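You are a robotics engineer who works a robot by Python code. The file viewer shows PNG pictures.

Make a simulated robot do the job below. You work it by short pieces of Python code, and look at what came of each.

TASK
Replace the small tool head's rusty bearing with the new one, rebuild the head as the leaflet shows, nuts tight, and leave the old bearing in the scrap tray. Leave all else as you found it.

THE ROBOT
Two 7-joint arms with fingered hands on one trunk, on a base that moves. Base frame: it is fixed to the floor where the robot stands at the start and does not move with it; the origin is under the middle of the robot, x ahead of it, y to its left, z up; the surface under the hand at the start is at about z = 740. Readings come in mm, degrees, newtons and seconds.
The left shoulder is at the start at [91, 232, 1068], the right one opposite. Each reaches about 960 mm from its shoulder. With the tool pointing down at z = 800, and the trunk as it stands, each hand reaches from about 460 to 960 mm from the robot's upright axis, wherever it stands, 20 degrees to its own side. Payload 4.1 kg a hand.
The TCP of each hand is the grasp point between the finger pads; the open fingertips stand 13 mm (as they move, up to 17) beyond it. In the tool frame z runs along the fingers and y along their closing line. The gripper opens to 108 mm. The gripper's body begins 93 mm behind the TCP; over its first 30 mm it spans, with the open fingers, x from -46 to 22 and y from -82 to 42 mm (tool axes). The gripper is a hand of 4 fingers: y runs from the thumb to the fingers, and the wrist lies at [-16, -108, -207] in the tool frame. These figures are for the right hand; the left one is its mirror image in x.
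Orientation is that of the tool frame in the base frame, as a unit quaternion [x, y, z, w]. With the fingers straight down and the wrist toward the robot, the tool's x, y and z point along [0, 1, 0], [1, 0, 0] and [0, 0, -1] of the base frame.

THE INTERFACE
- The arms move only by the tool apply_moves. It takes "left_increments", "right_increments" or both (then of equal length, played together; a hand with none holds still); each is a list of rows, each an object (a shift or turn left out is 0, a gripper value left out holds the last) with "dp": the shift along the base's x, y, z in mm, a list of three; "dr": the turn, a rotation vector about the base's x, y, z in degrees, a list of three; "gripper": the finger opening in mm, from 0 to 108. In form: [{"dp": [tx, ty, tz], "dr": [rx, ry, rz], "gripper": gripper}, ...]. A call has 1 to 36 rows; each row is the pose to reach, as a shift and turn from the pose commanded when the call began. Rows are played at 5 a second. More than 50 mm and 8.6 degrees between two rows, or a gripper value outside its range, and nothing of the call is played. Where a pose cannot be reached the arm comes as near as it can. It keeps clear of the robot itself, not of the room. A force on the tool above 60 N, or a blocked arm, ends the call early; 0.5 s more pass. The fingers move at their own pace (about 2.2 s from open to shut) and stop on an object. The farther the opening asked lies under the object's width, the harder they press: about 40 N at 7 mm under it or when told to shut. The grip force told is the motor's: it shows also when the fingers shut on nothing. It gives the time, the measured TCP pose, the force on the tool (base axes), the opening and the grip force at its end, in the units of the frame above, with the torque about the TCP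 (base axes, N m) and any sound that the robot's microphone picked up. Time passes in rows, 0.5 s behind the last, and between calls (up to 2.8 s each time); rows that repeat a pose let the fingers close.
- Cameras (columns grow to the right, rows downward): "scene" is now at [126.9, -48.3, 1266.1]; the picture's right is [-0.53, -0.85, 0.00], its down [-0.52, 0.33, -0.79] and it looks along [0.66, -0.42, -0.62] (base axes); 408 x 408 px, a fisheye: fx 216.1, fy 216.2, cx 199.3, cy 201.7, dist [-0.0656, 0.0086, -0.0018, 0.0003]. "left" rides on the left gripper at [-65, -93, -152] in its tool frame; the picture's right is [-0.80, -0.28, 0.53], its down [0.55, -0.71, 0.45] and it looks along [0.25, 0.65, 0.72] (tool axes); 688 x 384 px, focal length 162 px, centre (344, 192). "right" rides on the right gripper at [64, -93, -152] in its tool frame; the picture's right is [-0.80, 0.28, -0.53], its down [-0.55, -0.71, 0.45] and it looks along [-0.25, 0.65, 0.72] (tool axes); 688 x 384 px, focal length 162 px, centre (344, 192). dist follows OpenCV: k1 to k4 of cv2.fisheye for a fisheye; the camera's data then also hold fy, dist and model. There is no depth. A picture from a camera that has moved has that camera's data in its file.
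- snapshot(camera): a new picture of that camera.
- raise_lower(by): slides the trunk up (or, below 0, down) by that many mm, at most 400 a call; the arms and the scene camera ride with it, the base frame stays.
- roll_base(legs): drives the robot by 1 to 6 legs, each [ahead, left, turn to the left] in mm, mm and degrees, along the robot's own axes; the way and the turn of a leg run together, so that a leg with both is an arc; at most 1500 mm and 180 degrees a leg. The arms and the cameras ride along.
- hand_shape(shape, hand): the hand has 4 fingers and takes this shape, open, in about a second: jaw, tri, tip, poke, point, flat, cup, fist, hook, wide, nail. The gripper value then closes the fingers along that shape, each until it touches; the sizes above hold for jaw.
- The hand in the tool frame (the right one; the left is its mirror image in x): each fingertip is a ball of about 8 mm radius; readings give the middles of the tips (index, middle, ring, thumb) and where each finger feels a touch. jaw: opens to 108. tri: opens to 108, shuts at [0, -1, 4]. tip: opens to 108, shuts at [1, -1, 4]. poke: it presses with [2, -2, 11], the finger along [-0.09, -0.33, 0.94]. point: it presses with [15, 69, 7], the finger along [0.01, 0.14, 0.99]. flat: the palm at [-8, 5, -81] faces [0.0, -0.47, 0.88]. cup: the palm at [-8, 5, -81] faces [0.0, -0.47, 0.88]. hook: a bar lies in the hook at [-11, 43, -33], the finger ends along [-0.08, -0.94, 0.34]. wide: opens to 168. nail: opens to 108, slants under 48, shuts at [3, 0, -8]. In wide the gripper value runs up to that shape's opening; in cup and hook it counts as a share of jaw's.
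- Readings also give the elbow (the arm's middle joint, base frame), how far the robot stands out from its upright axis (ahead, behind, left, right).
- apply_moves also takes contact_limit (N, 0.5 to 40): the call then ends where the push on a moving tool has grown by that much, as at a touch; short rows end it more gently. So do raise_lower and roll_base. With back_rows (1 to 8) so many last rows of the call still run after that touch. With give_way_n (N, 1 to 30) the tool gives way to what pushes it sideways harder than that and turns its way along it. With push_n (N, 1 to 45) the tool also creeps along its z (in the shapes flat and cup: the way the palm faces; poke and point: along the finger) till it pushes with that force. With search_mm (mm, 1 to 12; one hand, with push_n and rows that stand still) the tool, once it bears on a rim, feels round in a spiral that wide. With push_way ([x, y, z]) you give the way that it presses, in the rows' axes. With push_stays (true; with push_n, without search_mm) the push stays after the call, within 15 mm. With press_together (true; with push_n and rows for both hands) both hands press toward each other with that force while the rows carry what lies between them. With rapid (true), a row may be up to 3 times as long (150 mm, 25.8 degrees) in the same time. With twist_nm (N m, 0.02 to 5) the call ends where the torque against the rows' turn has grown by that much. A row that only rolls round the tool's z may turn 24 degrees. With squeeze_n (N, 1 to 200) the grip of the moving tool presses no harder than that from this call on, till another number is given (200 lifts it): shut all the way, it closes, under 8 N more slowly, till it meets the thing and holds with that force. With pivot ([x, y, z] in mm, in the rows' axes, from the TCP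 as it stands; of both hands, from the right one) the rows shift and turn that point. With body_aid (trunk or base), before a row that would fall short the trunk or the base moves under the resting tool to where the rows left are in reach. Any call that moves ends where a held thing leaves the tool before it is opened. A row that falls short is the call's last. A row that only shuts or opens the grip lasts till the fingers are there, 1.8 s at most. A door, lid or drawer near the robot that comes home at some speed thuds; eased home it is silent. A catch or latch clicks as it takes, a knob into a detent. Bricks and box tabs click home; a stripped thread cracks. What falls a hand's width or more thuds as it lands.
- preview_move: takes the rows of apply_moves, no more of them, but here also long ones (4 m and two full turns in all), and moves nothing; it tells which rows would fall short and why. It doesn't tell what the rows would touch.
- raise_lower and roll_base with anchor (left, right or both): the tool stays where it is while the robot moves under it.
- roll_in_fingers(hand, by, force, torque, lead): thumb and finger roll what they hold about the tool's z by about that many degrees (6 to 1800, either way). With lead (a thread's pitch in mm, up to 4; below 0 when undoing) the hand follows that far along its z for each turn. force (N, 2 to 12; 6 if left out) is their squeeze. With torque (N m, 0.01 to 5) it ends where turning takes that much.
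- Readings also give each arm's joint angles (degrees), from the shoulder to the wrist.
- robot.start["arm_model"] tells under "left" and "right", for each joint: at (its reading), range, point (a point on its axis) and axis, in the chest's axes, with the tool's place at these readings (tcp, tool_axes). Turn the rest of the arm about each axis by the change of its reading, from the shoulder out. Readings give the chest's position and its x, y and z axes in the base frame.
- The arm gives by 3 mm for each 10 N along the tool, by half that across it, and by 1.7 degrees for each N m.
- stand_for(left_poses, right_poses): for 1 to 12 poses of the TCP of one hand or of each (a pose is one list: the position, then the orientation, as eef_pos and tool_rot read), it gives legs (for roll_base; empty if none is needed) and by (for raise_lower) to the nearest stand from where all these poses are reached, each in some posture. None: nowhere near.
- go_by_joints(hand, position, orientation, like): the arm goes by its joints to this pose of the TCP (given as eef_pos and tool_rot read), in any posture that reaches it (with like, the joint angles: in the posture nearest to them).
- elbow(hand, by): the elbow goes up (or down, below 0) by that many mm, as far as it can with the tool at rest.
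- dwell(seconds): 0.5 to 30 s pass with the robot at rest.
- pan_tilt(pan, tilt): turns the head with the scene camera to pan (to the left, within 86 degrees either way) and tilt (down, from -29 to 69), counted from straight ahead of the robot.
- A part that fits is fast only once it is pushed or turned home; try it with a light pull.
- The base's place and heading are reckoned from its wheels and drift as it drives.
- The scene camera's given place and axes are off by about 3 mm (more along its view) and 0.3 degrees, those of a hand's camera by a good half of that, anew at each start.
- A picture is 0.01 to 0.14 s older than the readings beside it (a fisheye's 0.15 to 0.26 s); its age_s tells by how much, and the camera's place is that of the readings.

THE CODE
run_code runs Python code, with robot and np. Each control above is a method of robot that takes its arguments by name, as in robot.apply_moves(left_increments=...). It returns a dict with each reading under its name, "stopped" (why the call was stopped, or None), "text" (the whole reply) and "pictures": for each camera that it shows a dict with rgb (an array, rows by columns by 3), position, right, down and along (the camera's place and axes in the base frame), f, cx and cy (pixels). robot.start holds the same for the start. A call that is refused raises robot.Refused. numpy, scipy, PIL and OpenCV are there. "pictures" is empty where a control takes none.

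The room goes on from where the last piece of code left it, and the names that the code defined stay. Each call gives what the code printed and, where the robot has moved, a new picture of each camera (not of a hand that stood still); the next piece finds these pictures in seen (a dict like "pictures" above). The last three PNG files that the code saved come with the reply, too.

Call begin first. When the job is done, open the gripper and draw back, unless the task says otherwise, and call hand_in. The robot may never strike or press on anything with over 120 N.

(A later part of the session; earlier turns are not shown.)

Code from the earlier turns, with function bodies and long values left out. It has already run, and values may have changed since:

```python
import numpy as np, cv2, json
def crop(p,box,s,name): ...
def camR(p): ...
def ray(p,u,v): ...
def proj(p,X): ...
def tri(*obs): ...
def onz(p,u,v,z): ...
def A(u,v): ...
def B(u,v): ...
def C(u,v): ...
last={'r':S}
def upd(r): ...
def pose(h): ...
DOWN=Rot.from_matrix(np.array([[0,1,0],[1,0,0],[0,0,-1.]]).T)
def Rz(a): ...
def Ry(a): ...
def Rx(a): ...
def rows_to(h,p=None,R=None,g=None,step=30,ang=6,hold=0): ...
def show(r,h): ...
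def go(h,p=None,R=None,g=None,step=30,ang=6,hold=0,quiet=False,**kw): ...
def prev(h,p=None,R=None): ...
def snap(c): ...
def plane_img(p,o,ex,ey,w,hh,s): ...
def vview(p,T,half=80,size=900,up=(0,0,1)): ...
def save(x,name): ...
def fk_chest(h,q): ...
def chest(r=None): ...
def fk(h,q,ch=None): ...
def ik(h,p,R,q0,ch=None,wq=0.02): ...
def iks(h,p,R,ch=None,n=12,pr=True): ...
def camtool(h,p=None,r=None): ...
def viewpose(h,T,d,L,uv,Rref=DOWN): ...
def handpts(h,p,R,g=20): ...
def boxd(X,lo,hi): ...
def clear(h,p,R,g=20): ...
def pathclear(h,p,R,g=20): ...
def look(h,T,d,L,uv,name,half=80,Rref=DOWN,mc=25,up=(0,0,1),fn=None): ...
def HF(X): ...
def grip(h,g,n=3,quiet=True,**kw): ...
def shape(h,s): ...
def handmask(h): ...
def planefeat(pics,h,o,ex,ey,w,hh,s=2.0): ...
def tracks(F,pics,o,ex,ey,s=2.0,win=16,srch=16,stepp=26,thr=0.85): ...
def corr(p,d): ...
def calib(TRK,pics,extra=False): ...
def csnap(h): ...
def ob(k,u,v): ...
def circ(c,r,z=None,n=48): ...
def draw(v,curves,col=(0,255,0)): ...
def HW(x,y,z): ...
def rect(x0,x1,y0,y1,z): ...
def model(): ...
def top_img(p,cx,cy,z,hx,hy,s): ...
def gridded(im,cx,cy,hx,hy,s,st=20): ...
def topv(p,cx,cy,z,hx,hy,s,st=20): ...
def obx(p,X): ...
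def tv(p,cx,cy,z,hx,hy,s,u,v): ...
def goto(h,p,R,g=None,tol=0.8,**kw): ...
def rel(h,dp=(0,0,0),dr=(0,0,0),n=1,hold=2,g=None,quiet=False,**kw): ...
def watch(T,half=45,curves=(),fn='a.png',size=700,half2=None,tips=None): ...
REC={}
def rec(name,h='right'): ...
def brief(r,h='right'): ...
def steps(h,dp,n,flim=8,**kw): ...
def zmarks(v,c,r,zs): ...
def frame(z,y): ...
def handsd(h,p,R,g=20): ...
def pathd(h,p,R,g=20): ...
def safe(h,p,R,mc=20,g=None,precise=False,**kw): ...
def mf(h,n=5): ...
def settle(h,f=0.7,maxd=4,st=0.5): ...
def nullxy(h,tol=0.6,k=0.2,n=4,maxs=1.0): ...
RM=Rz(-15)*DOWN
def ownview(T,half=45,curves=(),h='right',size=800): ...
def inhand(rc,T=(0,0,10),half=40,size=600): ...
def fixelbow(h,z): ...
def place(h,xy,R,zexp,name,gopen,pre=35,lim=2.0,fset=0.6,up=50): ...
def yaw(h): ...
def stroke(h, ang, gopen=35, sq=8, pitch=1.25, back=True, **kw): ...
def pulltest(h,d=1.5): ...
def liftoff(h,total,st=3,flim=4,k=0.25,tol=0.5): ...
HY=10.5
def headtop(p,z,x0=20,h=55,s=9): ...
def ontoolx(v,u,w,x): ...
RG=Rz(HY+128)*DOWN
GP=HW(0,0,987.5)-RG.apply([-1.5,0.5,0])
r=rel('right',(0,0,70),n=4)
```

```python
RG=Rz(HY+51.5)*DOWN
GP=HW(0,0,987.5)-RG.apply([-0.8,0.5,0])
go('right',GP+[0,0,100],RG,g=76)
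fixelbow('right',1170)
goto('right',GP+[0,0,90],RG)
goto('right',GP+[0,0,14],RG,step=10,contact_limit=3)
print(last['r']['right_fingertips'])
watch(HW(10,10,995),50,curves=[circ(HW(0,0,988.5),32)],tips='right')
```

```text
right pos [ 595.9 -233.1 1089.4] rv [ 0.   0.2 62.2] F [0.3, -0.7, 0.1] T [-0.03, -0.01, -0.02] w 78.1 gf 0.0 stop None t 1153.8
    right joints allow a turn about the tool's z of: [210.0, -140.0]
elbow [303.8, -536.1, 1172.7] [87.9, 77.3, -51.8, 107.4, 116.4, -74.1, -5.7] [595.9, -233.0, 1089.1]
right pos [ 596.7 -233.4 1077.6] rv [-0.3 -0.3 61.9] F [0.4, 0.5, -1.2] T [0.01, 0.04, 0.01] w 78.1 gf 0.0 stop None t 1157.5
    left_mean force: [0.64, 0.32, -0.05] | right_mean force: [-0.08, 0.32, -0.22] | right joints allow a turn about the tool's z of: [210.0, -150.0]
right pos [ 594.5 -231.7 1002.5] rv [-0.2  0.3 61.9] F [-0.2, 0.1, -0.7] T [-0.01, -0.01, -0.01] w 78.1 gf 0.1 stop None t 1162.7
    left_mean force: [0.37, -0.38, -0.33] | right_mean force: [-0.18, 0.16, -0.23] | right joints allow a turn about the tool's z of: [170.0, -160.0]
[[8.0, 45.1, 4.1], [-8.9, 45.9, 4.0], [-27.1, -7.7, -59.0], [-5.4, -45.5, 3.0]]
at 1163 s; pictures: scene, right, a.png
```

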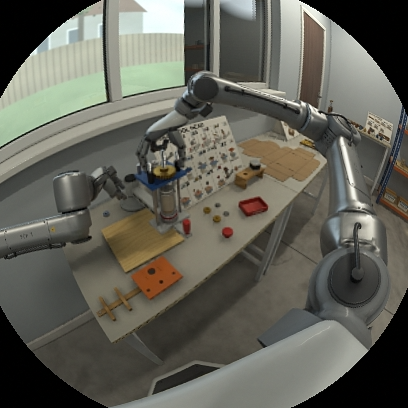

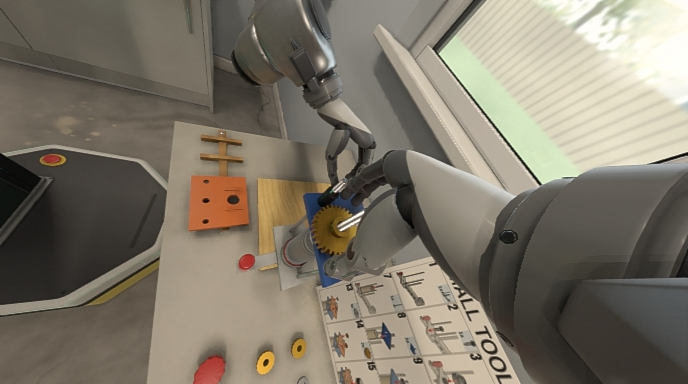

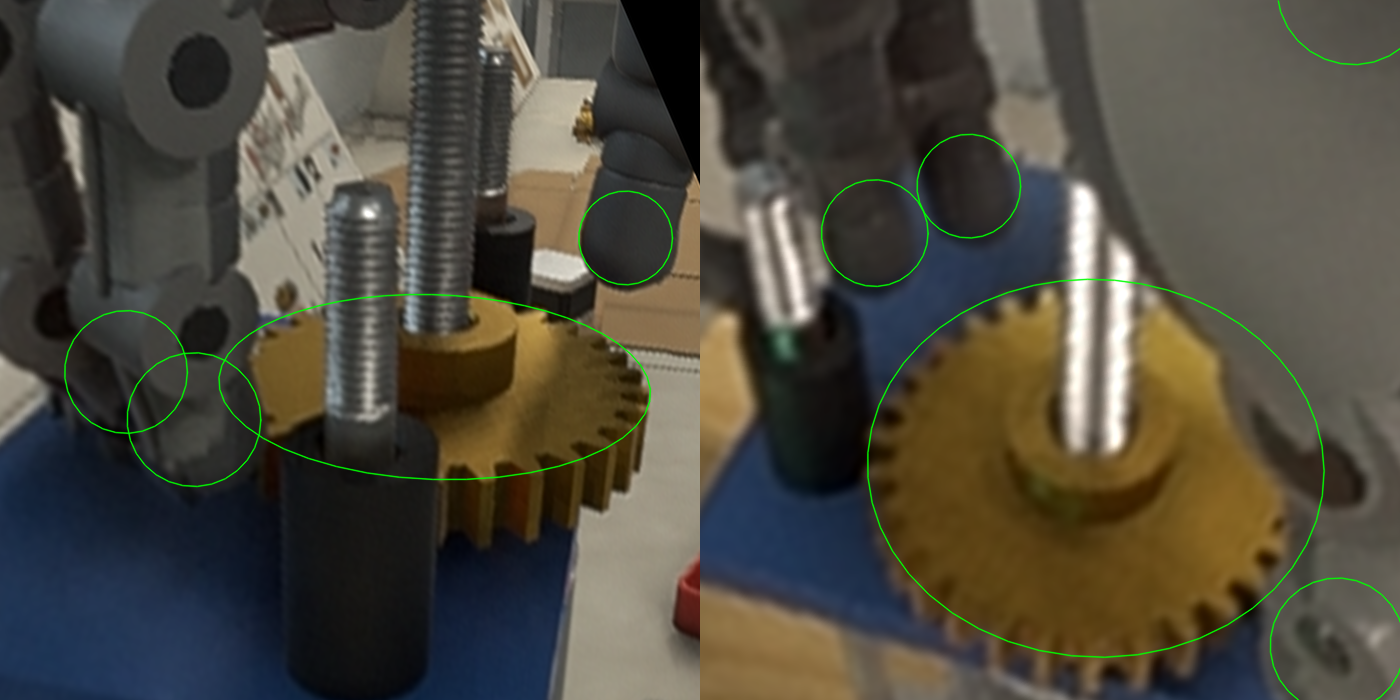

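```python
r=rel('right',(1.0,-1.1,0),quiet=True)
r=rel('right',(0,0,-14.6),n=8,hold=3,contact_limit=2.5)
if not r['stopped']:
    r=grip('right',0,n=6,quiet=False,squeeze_n=15)
    nullxy('right')
    show(last['r'],'right'); print(last['r']['right_fingertips'])
watch(HW(10,10,990),50,curves=[circ(HW(0,0,988.5),32)])
```

```text
right pos [ 594.7 -232.8  986.5] rv [-0.2  0.3 61.9] F [0.4, 0.6, -0.6] T [0.01, 0.0, 0.01] w 78.1 gf 0.1 stop None t 1165.8
    left_mean force: [0.03, 0.0, 0.01] | right_mean force: [0.21, -0.06, -0.31] | right joints allow a turn about the tool's z of: [200.0, -170.0]
right pos [ 594.8 -232.7  986.2] rv [-0.2  0.3 61.9] F [1.3, 0.6, -0.5] T [-0.04, -0.02, -0.03] w 50.9 gf 14.9 stop None t 1168.7
    left_mean force: [0.29, 0.04, -0.07] | right_mean force: [0.13, 0.15, -0.04] | right_touch: [[8.2, 27.7, 4.2], [-8.5, 28.6, 3.8], -, [-4.1, -28.8, 2.8]] | right joints allow a turn about the tool's z of: [200.0, -170.0]
  null [ 594.8 -232.7  986.2] [0.2 0.3 0. ]
right pos [ 594.8 -232.7  986.2] rv [-0.2  0.3 61.9] F [0.3, 0.1, 0.7] T [0.0, -0.03, 0.01] w 51.2 gf 15.7 stop None t 1170.4
    left_mean force: [0.22, -0.12, -0.11] | right_mean force: [0.18, 0.34, 0.0] | right_touch: [[8.0, 27.5, 4.4], [-8.3, 28.1, 3.9], -, [-4.3, -29.2, 3.1]] | right joints allow a turn about the tool's z of: [200.0, -170.0]
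[[9.7, 31.9, 4.6], [-8.7, 32.6, 4.3], [-26.9, -3.6, -71.6], [-2.6, -35.2, 3.4]]
at 1170 s; pictures: scene, right, a.png
```

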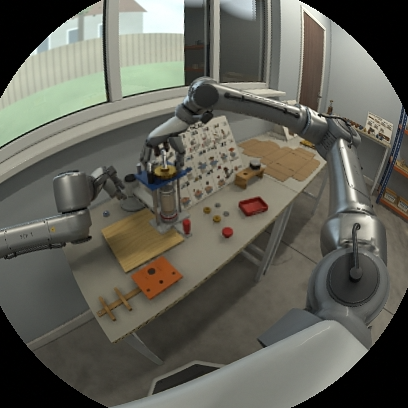

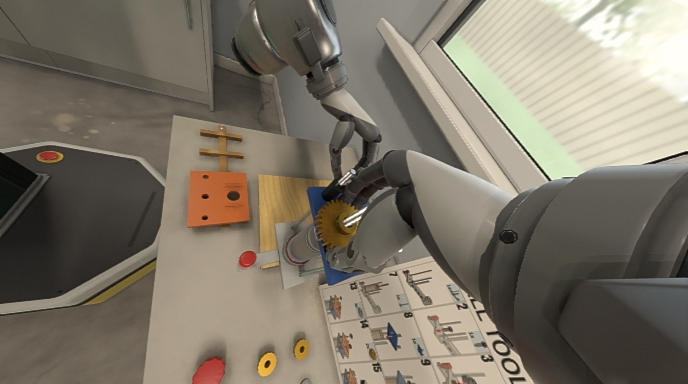

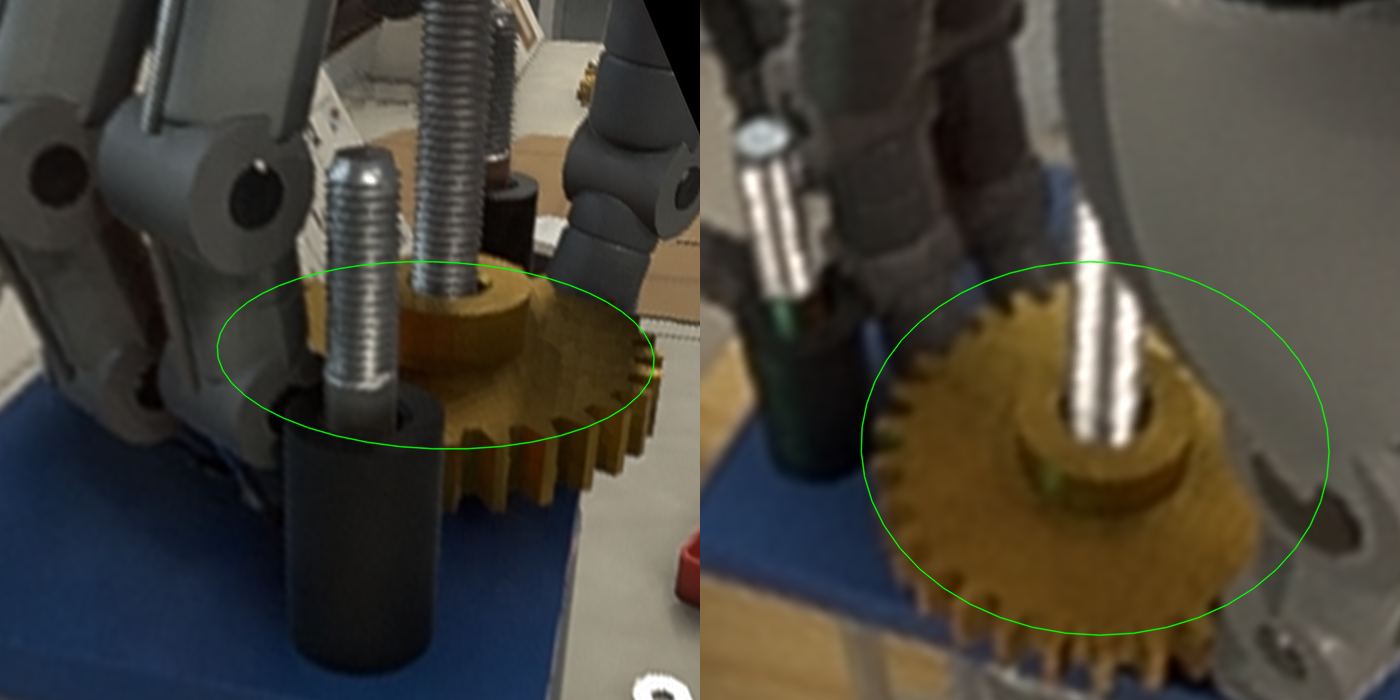

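```python
rec('gear_seat')
r=steps('right',(0,0,1),4,flim=7)
r=liftoff('right',12,flim=7,k=0.15)
rec('gear_16')
watch(HW(15,5,990),55,curves=[circ(HW(46,0,997.5),10)])
```

```text
[ 594.8 -233.7  986.9] F [0.7, 0.47, -1.42] T [-0.02, 0.0, 0.01] w 51.2 gf 14.9  
[ 594.4 -233.9  987.9] F [0.21, 0.19, -2.24] T [0.0, 0.0, -0.02] w 51.1 gf 15.1  
[ 595.4 -233.5  989.8] F [0.08, 0.0, -2.37] T [0.02, 0.03, 0.0] w 50.5 gf 15.0  
[ 595.7 -233.5  990.1] F [-0.07, -0.08, -2.14] T [0.0, -0.02, 0.0] w 50.5 gf 15.3  
[ 595.  -234.4  992.6] F [0.25, 0.16, -2.54] T [0.0, -0.01, -0.02] w 50.7 gf 14.9  
[ 594.3 -234.   995.1] F [0.56, 0.53, -2.59] T [0.03, 0.01, 0.03] w 50.7 gf 15.3  
[ 595.3 -234.   998.8] F [-0.05, 0.26, -2.16] T [0.0, -0.05, 0.0] w 50.7 gf 14.7  
[ 595.4 -233.2 1003.9] F [0.25, 0.07, -2.49] T [0.02, 0.02, 0.01] w 50.7 gf 15.4
at 1182 s; pictures: scene, right, a.png
```

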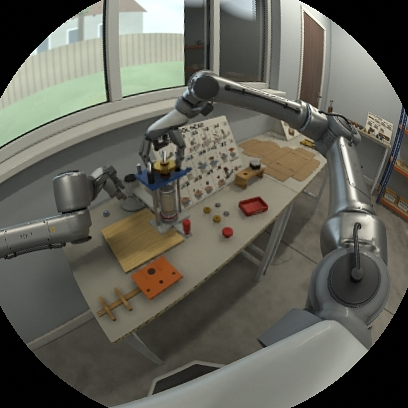

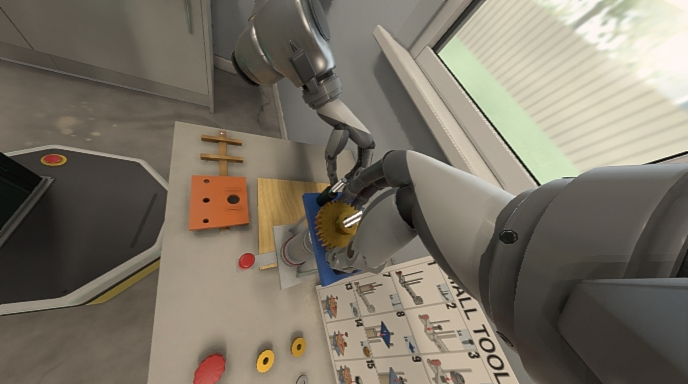

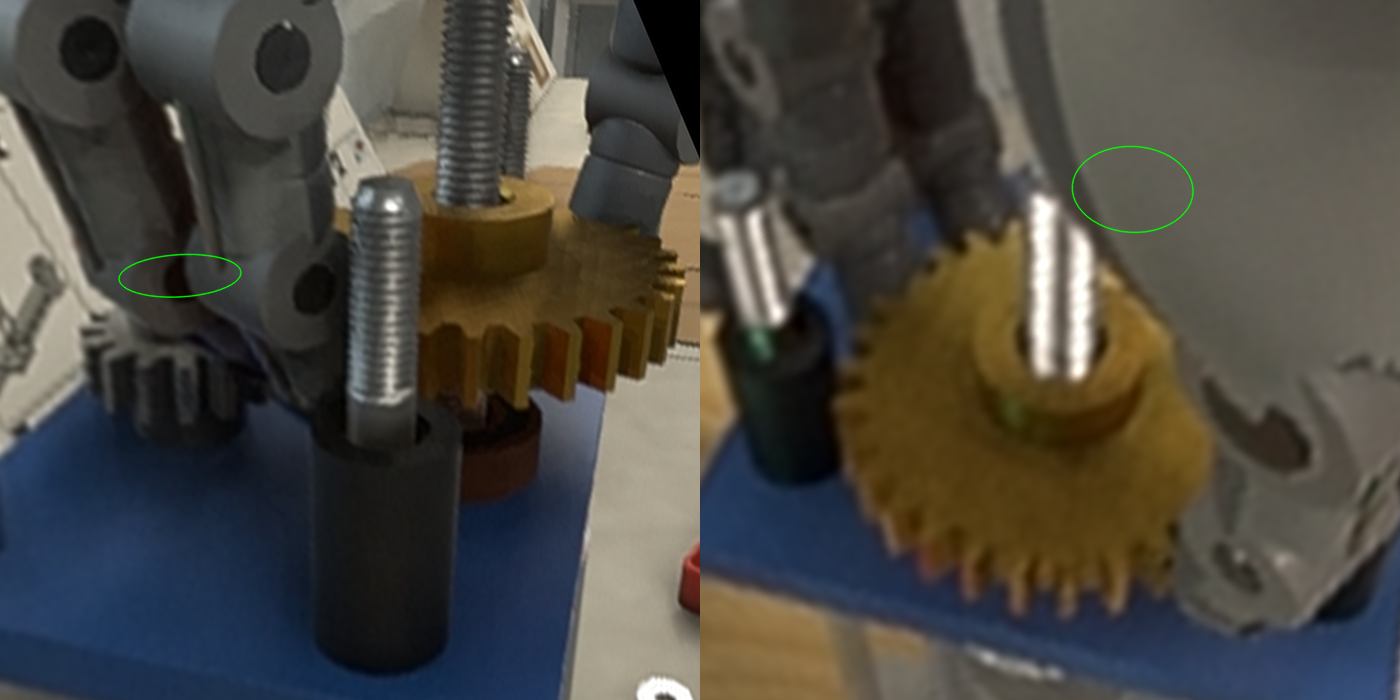

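```python
r=liftoff('right',30,st=6,flim=6,k=0.15)
rec('gear_46')
r=liftoff('right',30,st=6,flim=6,k=0.15)
rec('gear_free')
watch(HW(10,0,1020),62)
```

```text
[ 594.2 -233.8 1008.7] F [0.38, 0.04, -2.47] T [-0.02, 0.01, -0.01] w 50.6 gf 15.1  
[ 596.  -233.8 1016. ] F [0.2, 0.08, -2.52] T [-0.01, 0.01, -0.02] w 50.1 gf 14.8  
[ 594.1 -234.3 1022. ] F [0.35, 0.1, -2.47] T [0.02, -0.01, -0.01] w 50.1 gf 14.8  
[ 594.9 -233.3 1025.7] F [0.34, 0.23, -2.24] T [-0.01, -0.02, -0.03] w 50.1 gf 15.4  
[ 595.8 -233.4 1032.3] F [-0.11, -0.01, -2.1] T [-0.02, -0.01, -0.04] w 50.1 gf 14.9  
[ 594.9 -234.  1037.8] F [0.09, 0.08, -2.38] T [0.0, 0.0, 0.02] w 50.0 gf 15.6  
[ 594.8 -233.1 1046.3] F [-0.05, -0.06, -2.46] T [0.01, 0.01, -0.03] w 50.0 gf 14.9  
[ 596.6 -233.8 1050.6] F [-0.02, 0.37, -2.41] T [0.01, -0.03, -0.01] w 50.0 gf 15.1  
[ 596.8 -233.2 1057. ] F [0.25, 0.09, -2.58] T [-0.03, -0.02, 0.0] w 50.0 gf 14.6  
[ 595.4 -233.3 1062.5] F [-0.04, -0.11, -2.54] T [0.02, -0.01, 0.01] w 50.0 gf 15.4
at 1197 s; pictures: scene, right, a.png
```

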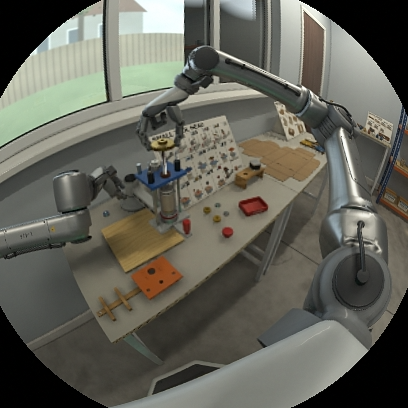

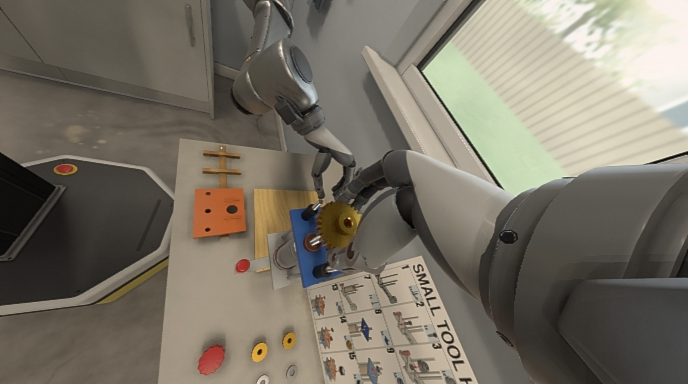

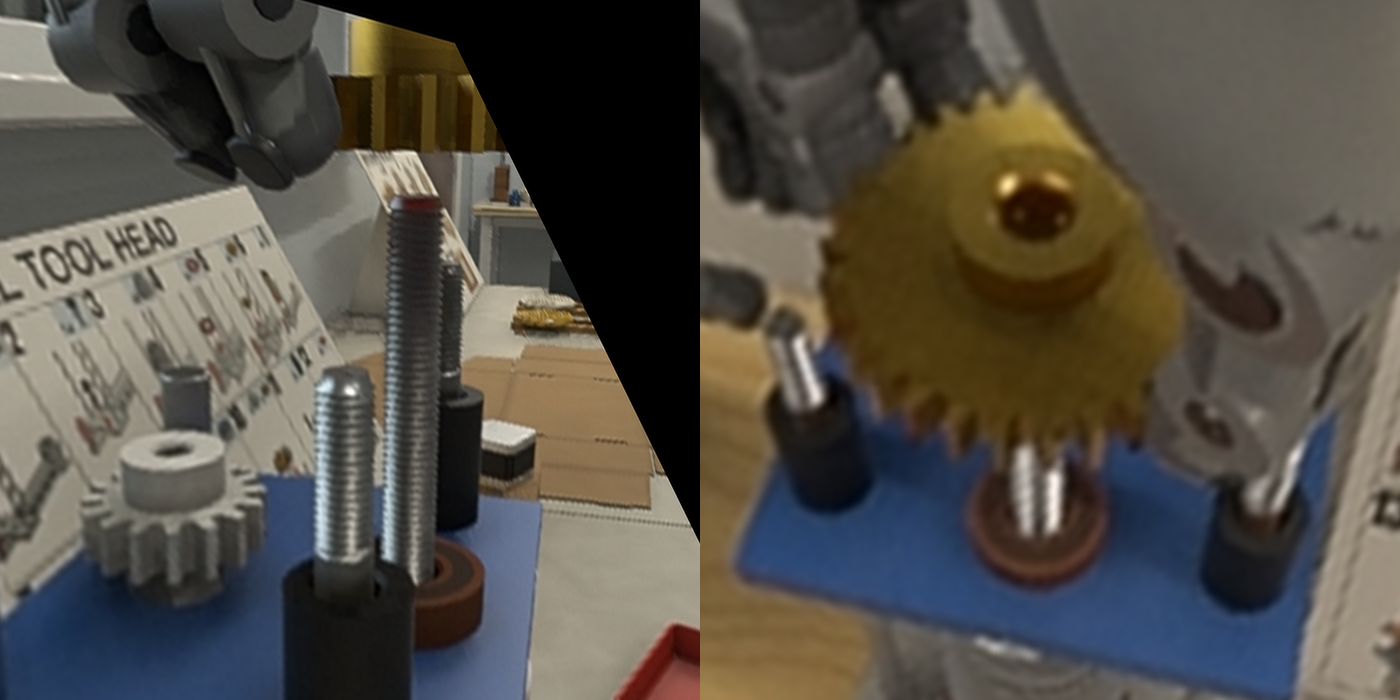

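```python
rel('right',(0,0,25),n=3,quiet=True)
go('right',[600,-420,1080],Rz(35)*DOWN,step=15,ang=3)
safe('right',[640,-620,980],Rz(0)*DOWN,step=15,ang=3)
safe('right',[711,-714.7,900],RM,step=15,ang=3)
print(last['r']['right_joint angles'],last['r']['right_gripper_width'])
goto('right',[711,-714.7,865],RM,step=10)
save(ownview([710,-714,845],55,[circ([710,-714.5,830.5],21)]),'a.png')
r=rel('right',(0,0,-18),n=4,contact_limit=3)
if not r['stopped']: r=rel('right',(0,0,-14),n=14,contact_limit=2.5)
ok=settle('right',f=0.2,maxd=3); show(last['r'],'right')
```

```text
right pos [ 598.2 -421.1 1080.8] rv [ 0.2 -0.3 35. ] F [-0.3, -0.3, -2.3] T [0.0, -0.03, -0.02] w 49.4 gf 15.2 stop None t 1202.0
    right_touch: [[7.4, 26.9, 4.3], [-8.7, 27.1, 3.8], -, [-4.1, -29.5, 2.6]] | right joints allow a turn about the tool's z of: [200.0, -80.0]
right pos [ 640.9 -618.6  978.8] rv [-0.1  0.2  0. ] F [-0.8, -0.4, -2.4] T [0.03, 0.01, 0.01] w 49.4 gf 14.9 stop None t 1205.9
    right_touch: [[6.8, 27.1, 5.0], [-8.6, 26.3, 3.7], -, [-4.1, -30.1, 3.1]] | right joints allow a turn about the tool's z of: [150.0, -60.0]
right pos [ 710.7 -714.2  901.7] rv [  0.2   0.2 -15. ] F [0.2, 0.1, -2.4] T [-0.02, 0.03, 0.0] w 49.3 gf 15.5 stop None t 1208.6
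    right_touch: [[6.7, 27.5, 4.2], [-8.6, 27.7, 3.4], -, [-4.0, -29.9, 3.2]] | right joints allow a turn about the tool's z of: [80.0, -20.0]
[67.3, 79.8, -64.2, 58.1, 89.6, -54.6, 10.1] 49.3
right pos [ 711.7 -714.9  864.2] rv [  0.1  -0.1 -15. ] F [0.3, 0.2, -1.8] T [0.0, 0.03, 0.0] w 49.7 gf 15.1 stop None t 1212.7
    left_mean force: [0.39, 0.06, 0.0] | right_mean force: [-0.13, 0.1, -2.59] | right_touch: [[7.7, 26.6, 3.7], [-8.4, 27.3, 3.6], -, [-4.2, -30.3, 3.1]] | right joints allow a turn about the tool's z of: [80.0, -20.0]
right pos [ 710.7 -714.2  847.1] rv [  0.1  -0.1 -15. ] F [0.5, 0.3, -2.9] T [0.03, 0.0, 0.01] w 49.7 gf 15.2 stop None t 1214.4
    left_mean force: [-0.07, -0.06, -0.11] | right_mean force: [0.09, 0.06, -2.59] | right_touch: [[7.5, 25.9, 3.7], [-7.8, 26.8, 3.5], -, [-3.6, -30.1, 3.0]] | right joints allow a turn about the tool's z of: [80.0, -20.0]
right pos [ 711.  -714.6  837.8] rv [  0.1  -0.1 -15. ] F [-0.4, -0.6, -2.0] T [0.0, 0.06, 0.02] w 49.7 gf 15.0 stop stopped in row 12 (right hand): the force on the tool changed by as much as was asked; the commanded pose now lies on the row's line, as far along as the tool got t 1217.2
    right_touch: [[7.8, 25.6, 4.2], [-7.6, 26.9, 4.6], -, [-3.6, -30.1, 2.8]] | right joints allow a turn about the tool's z of: [80.0, -20.0] | stopped in row 12 (right hand): the force on the tool changed by as much as was asked; the commanded pose now lies on the row's line, as far along as the tool got
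  settle [ 711.1 -714.4  837.8] [-0.2 -0.6 -0.9]
  settle [ 711.1 -714.4  837.8] [-0.2 -0.5 -0.9]
  settle [ 710.7 -714.1  836.8] [-0.1 -1.3  1.2]
right pos [ 710.7 -714.1  836.8] rv [  0.1  -0.1 -15. ] F [-0.3, -0.9, 1.4] T [0.03, 0.06, 0.01] w 49.7 gf 14.9 stop None t 1223.1
    left_mean force: [0.05, 0.2, -0.17] | right_mean force: [-0.05, -1.26, 1.22] | right_touch: [[8.8, 25.7, 4.2], [-8.1, 26.9, 3.8], -, [-3.6, -29.6, 3.0]] | right joints allow a turn about the tool's z of: [80.0, -20.0]
at 1223 s; pictures: scene, right, a.png
```

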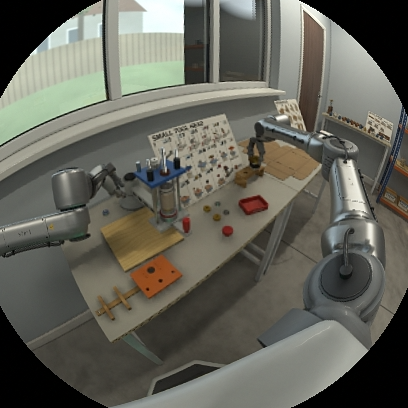

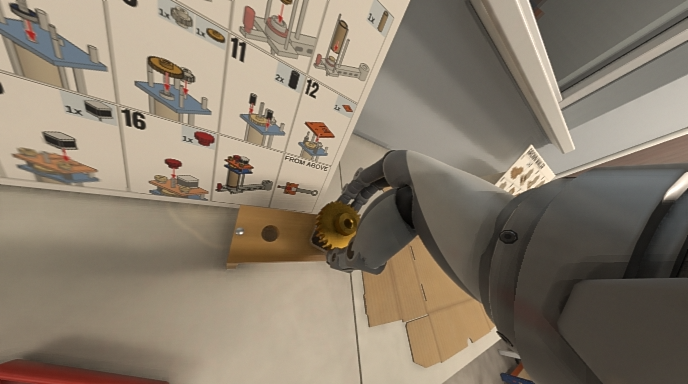

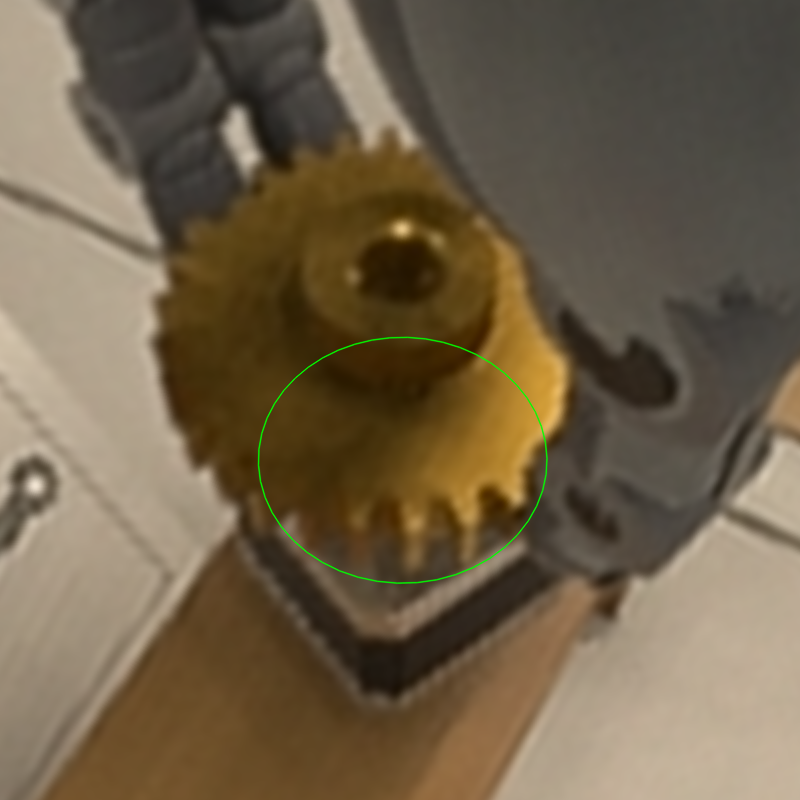

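```python
rec('gear_stand')
r=grip('right',76,n=5,quiet=False)
rec('gear_stand_open')
r=rel('right',(0,0,35),n=6,contact_limit=3)
r=rel('right',(-15,-30,30),n=3,quiet=True)
GS=csnap('right')
save(np.hstack([inhand(REC[k],(0,0,0),48)['rgb'] for k in ('gear_seat','gear_free','gear_stand_open')]),'a.png')
save(topv(GS,710,-714,840.5,45,45,9,10),'b.png')
```

```text
right pos [ 710.4 -714.3  837. ] rv [  0.1  -0.2 -15. ] F [-0.6, -0.3, 0.6] T [0.02, 0.0, 0.0] w 75.8 gf 0.1 stop None t 1225.2
    left_mean force: [-0.05, 0.03, -0.14] | right_mean force: [0.17, -0.25, 0.58] | right joints allow a turn about the tool's z of: [80.0, -20.0]
right pos [ 711.8 -714.9  872.4] rv [  0.1  -0.1 -15. ] F [0.4, -0.1, 0.8] T [0.03, 0.01, 0.0] w 75.8 gf 0.0 stop None t 1227.2
    left_mean force: [-0.02, -0.34, -0.12] | right_mean force: [0.09, -0.08, 0.06] | right joints allow a turn about the tool's z of: [80.0, -20.0]
at 1228 s; pictures: scene, right, a.png, b.png
```

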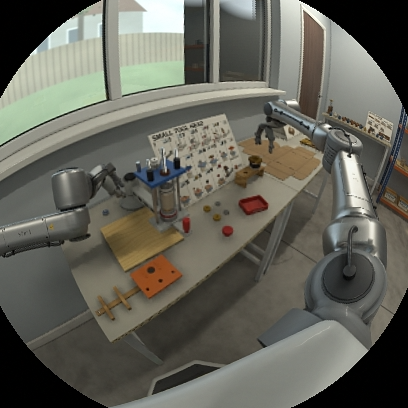

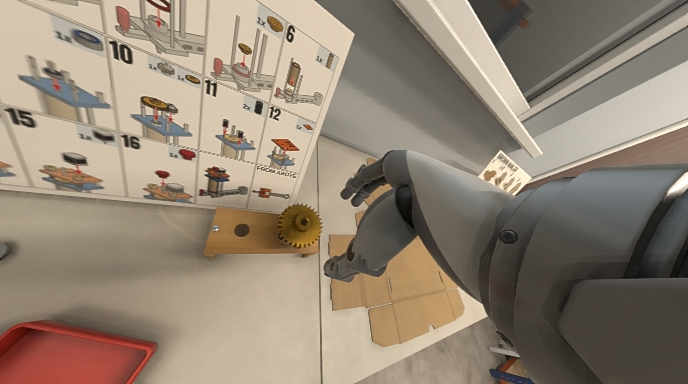

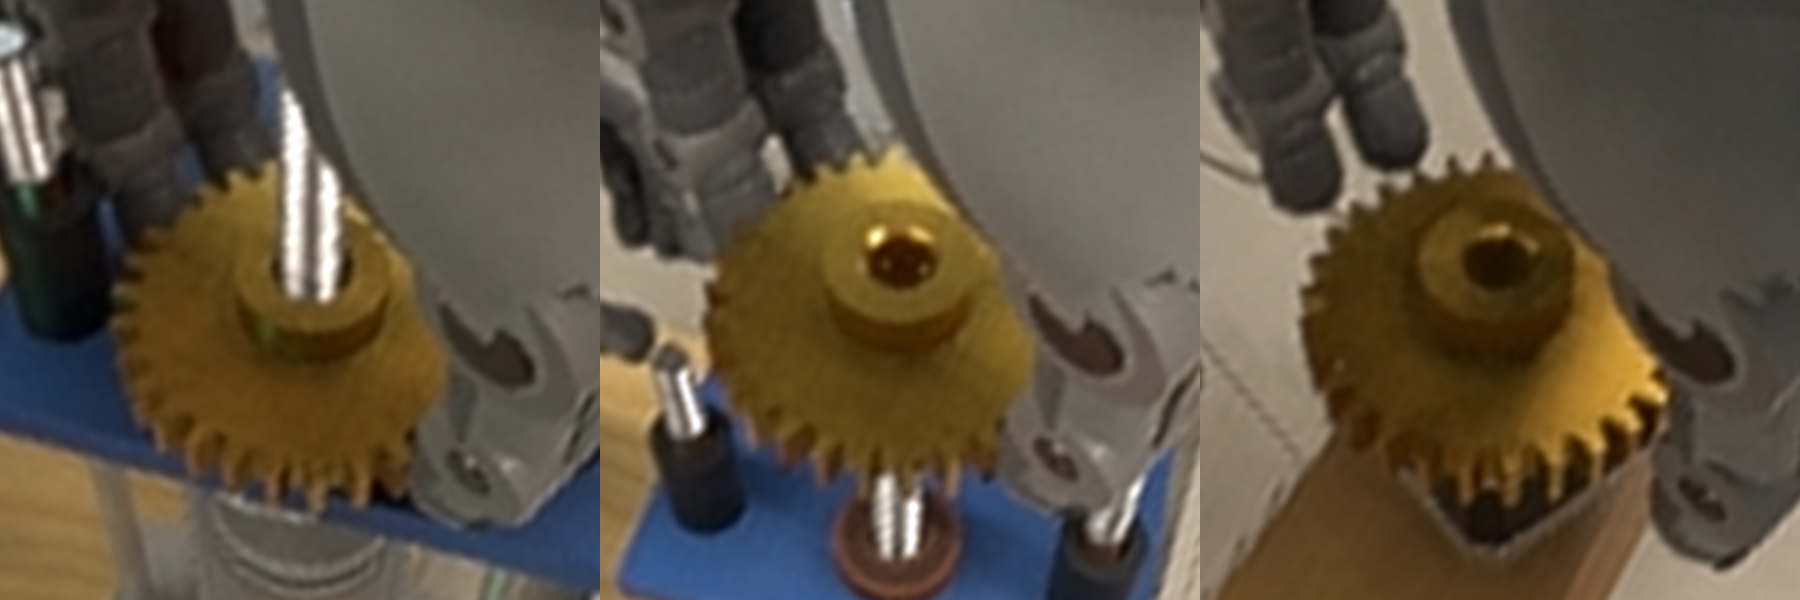

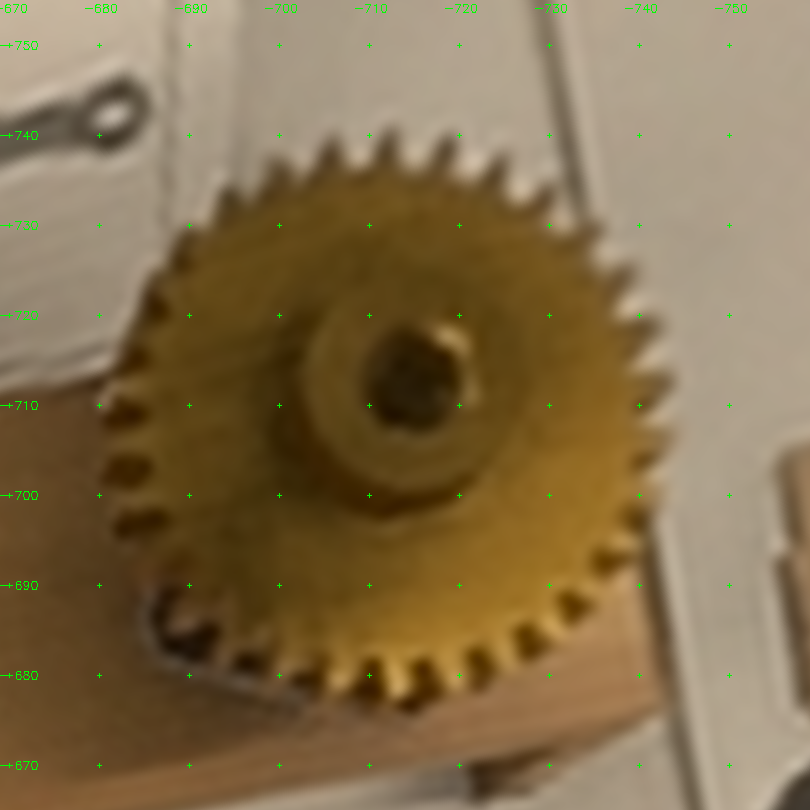

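```python
safe('right',[620,-600,1000],Rz(10)*DOWN)
r=grip('right',34,n=4)
safe('right',[600,-400,1100],Rz(45)*DOWN)
fixelbow('right',1170)
BP=HW(0,0,982)-RG.apply([-0.8,0,0])+[-0.5,0,0]
safe('right',BP+[0,0,110],RG,mc=5,precise=True)
goto('right',BP+[0,0,45],RG,step=10,contact_limit=2.5)
goto('right',BP+[0,0,22],RG,step=5,contact_limit=2.5)
print(last['r']['right_fingertips'],BP)
watch(HW(10,10,995),50,curves=[circ(HW(0,0,978.5),14),circ(HW(0,0,968.3),14)],tips='right')
```

```text
right pos [ 618.7 -600.1  999.5] rv [-0.4  0.1  9.8] F [0.7, 0.0, -0.5] T [0.0, -0.02, 0.0] w 75.8 gf 0.1 stop None t 1230.5
    right joints allow a turn about the tool's z of: [170.0, -70.0]
right pos [ 598.9 -399.4 1100.9] rv [ 0.3  0.  44.9] F [-0.5, -0.4, 0.1] T [0.01, 0.01, 0.01] w 33.1 gf 0.0 stop None t 1235.0
    right joints allow a turn about the tool's z of: [200.0, -70.0]
right pos [ 595.1 -231.3 1090.9] rv [-0.3  0.  62.3] F [1.1, 0.6, -0.1] T [-0.02, -0.02, -0.01] w 33.1 gf 0.2 stop None t 1238.8
    left_mean force: [0.19, -0.07, 0.46] | right_mean force: [-0.3, -0.13, -0.15] | right joints allow a turn about the tool's z of: [210.0, -90.0]
right pos [ 595.  -230.2 1026.6] rv [ 0.   0.3 61.9] F [-0.3, 0.3, -0.5] T [0.01, 0.01, 0.01] w 33.1 gf 0.1 stop None t 1243.5
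    left_mean force: [-0.04, -0.04, 0.03] | right_mean force: [-0.23, -0.06, -0.11] | right joints allow a turn about the tool's z of: [210.0, -160.0]
right pos [ 594.4 -231.5 1004.3] rv [ 0.3 -0.1 62.2] F [0.7, -0.3, 0.0] T [-0.03, -0.01, 0.0] w 33.1 gf 0.1 stop None t 1246.7
    left_mean force: [0.22, -0.46, -0.21] | right_mean force: [-0.12, -0.27, 0.01] | right joints allow a turn about the tool's z of: [210.0, -160.0]
[[9.0, 25.1, 3.5], [-8.3, 24.8, 3.7], [-27.5, -8.7, -60.2], [-1.4, -24.7, 3.2]] [ 594.7 -232.2  982. ]
at 1247 s; pictures: scene, right, a.png
```

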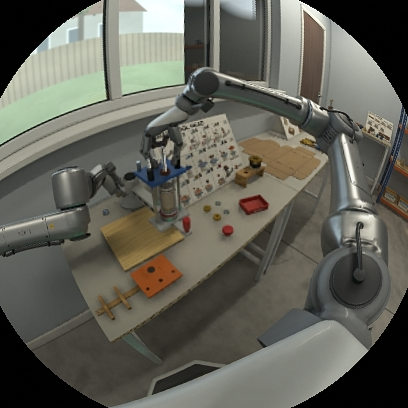

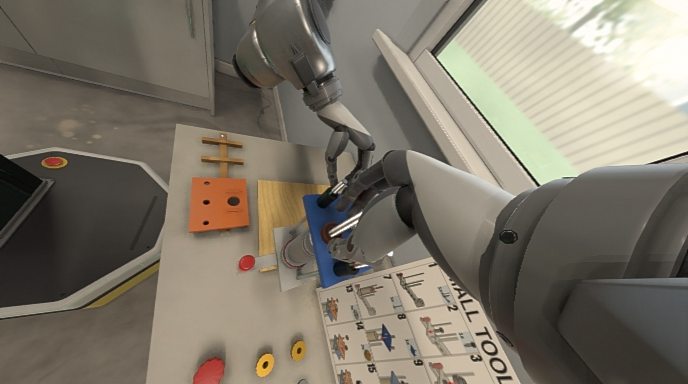

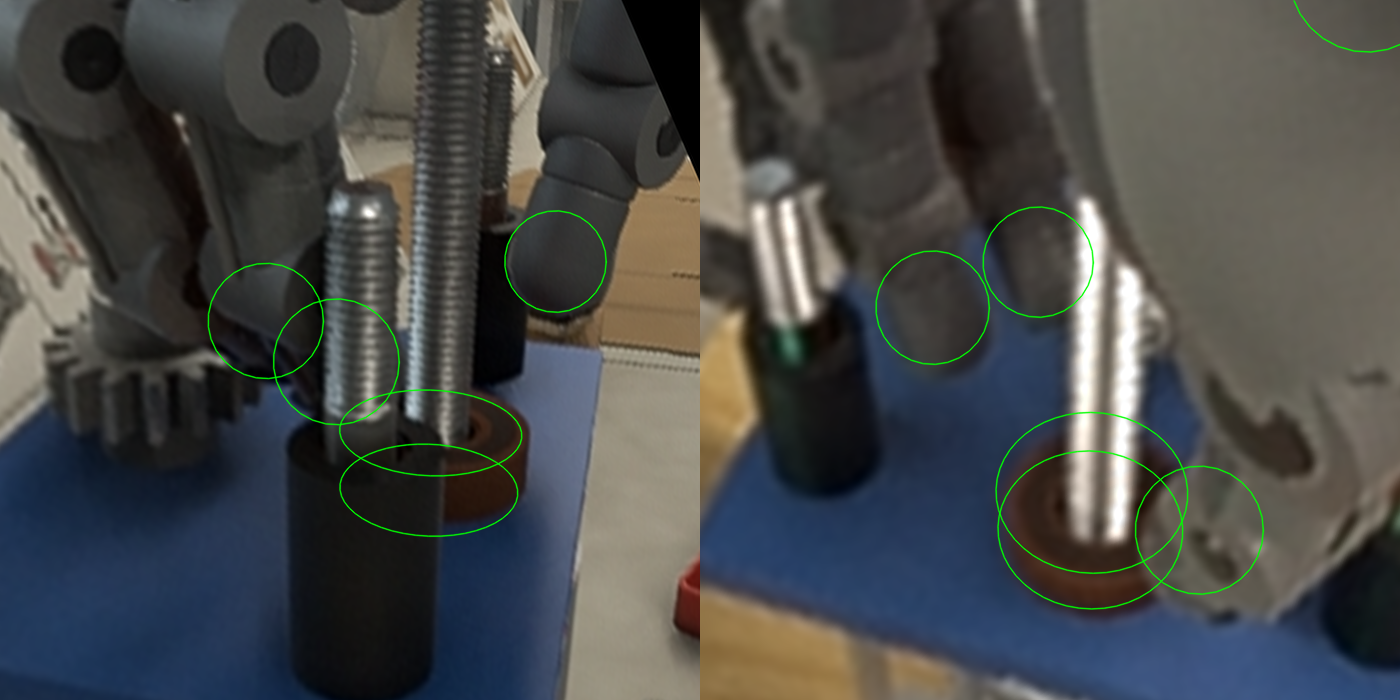

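```python
r=rel('right',(-0.3,-0.7,0),quiet=True)
r=rel('right',(0,0,-25),n=25,hold=2,contact_limit=2.0)
print(mf('right'))
show(last['r'],'right')
watch(HW(10,10,990),50,curves=[circ(HW(0,0,978.5),14)])
```

```text
right pos [ 592.7 -233.   986.7] rv [ 0.5  0.  62.1] F [2.7, -2.3, -0.7] T [0.01, 0.03, -0.08] w 32.2 gf 0.0 stop stopped in row 19 (right hand): the force on the tool changed by as much as was asked; the commanded pose now lies on the row's line, as far along as the tool got t 1251.8
    right_touch: [[18.2, 36.0, -12.0], -, -, -] | right joints allow a turn about the tool's z of: [200.0, -170.0] | stopped in row 19 (right hand): the force on the tool changed by as much as was asked; the commanded pose now lies on the row's line, as far along as the tool got
[ 1.7 -1.2 -0.5]
right pos [ 592.7 -232.8  987. ] rv [ 0.5  0.  62.1] F [2.1, -0.1, 0.2] T [0.0, -0.01, -0.06] w 32.4 gf 0.0 stop None t 1253.0
    left_mean force: [0.25, 0.11, 0.12] | right_mean force: [1.71, -1.16, -0.45] | right_touch: [[17.3, 35.8, -12.0], -, -, -] | right joints allow a turn about the tool's z of: [200.0, -170.0]
at 1253 s; pictures: scene, right, a.png
```

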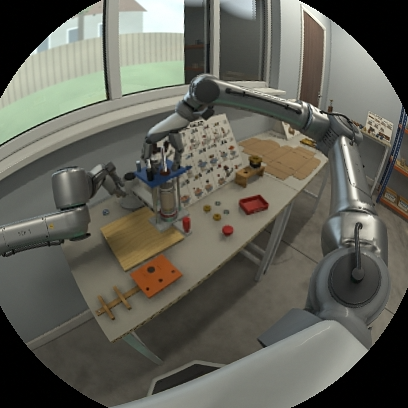

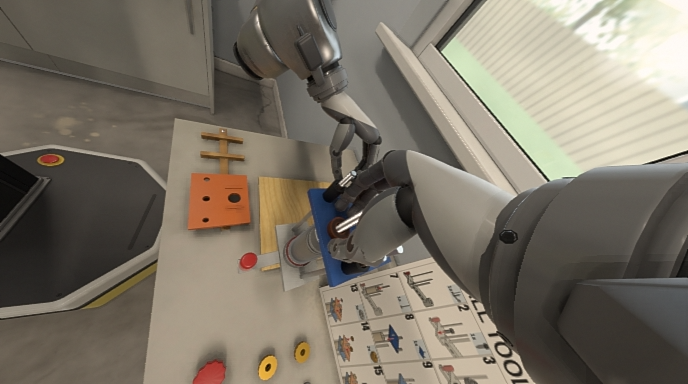

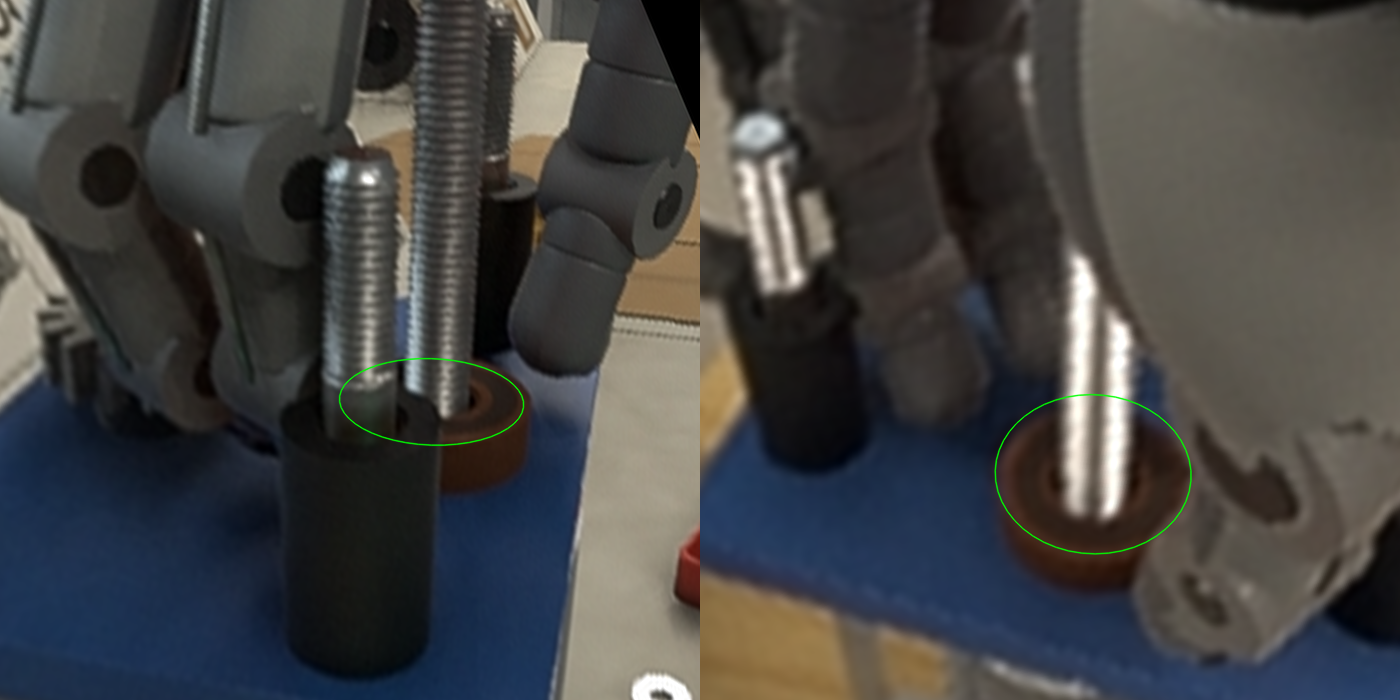

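```python
r=rel('right',(1.0,-0.2,0),(0,0,-2),n=2,hold=4)
r=rel('right',(0,0,-8),n=16,hold=2,contact_limit=2.0)
print(mf('right'))
show(last['r'],'right')
watch(HW(10,10,990),50,curves=[circ(HW(0,0,978.5),14)])
```

```text
right pos [ 594.  -232.9  988.3] rv [ 0.3 -0.1 60.1] F [-0.2, 0.1, 0.0] T [0.02, 0.0, 0.0] w 32.1 gf 0.0 stop None t 1254.3
    left_mean force: [0.06, 0.0, -0.18] | right_mean force: [-0.08, -0.04, -0.1] | right joints allow a turn about the tool's z of: [200.0, -170.0]
right pos [ 595.5 -232.2  982.2] rv [ 0.3 -0.1 60.1] F [1.1, 0.7, 0.5] T [-0.02, -0.01, 0.01] w 34.2 gf 0.2 stop stopped in row 13 (right hand): the force on the tool changed by as much as was asked; the commanded pose now lies on the row's line, as far along as the tool got t 1257.5
    right_touch: [[11.4, 24.9, 12.8], -, -, -] | right joints allow a turn about the tool's z of: [200.0, -170.0] | stopped in row 13 (right hand): the force on the tool changed by as much as was asked; the commanded pose now lies on the row's line, as far along as the tool got
[ 0.1 -0.2  0.5]
right pos [ 595.5 -232.2  982.2] rv [ 0.3 -0.1 60.1] F [0.5, 0.0, 1.0] T [-0.01, -0.02, 0.0] w 35.1 gf 0.2 stop None t 1259.1
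    left_mean force: [-0.07, -0.01, 0.07] | right_mean force: [0.08, -0.16, 0.46] | right joints allow a turn about the tool's z of: [200.0, -170.0]
at 1259 s; pictures: scene, right, a.png
```

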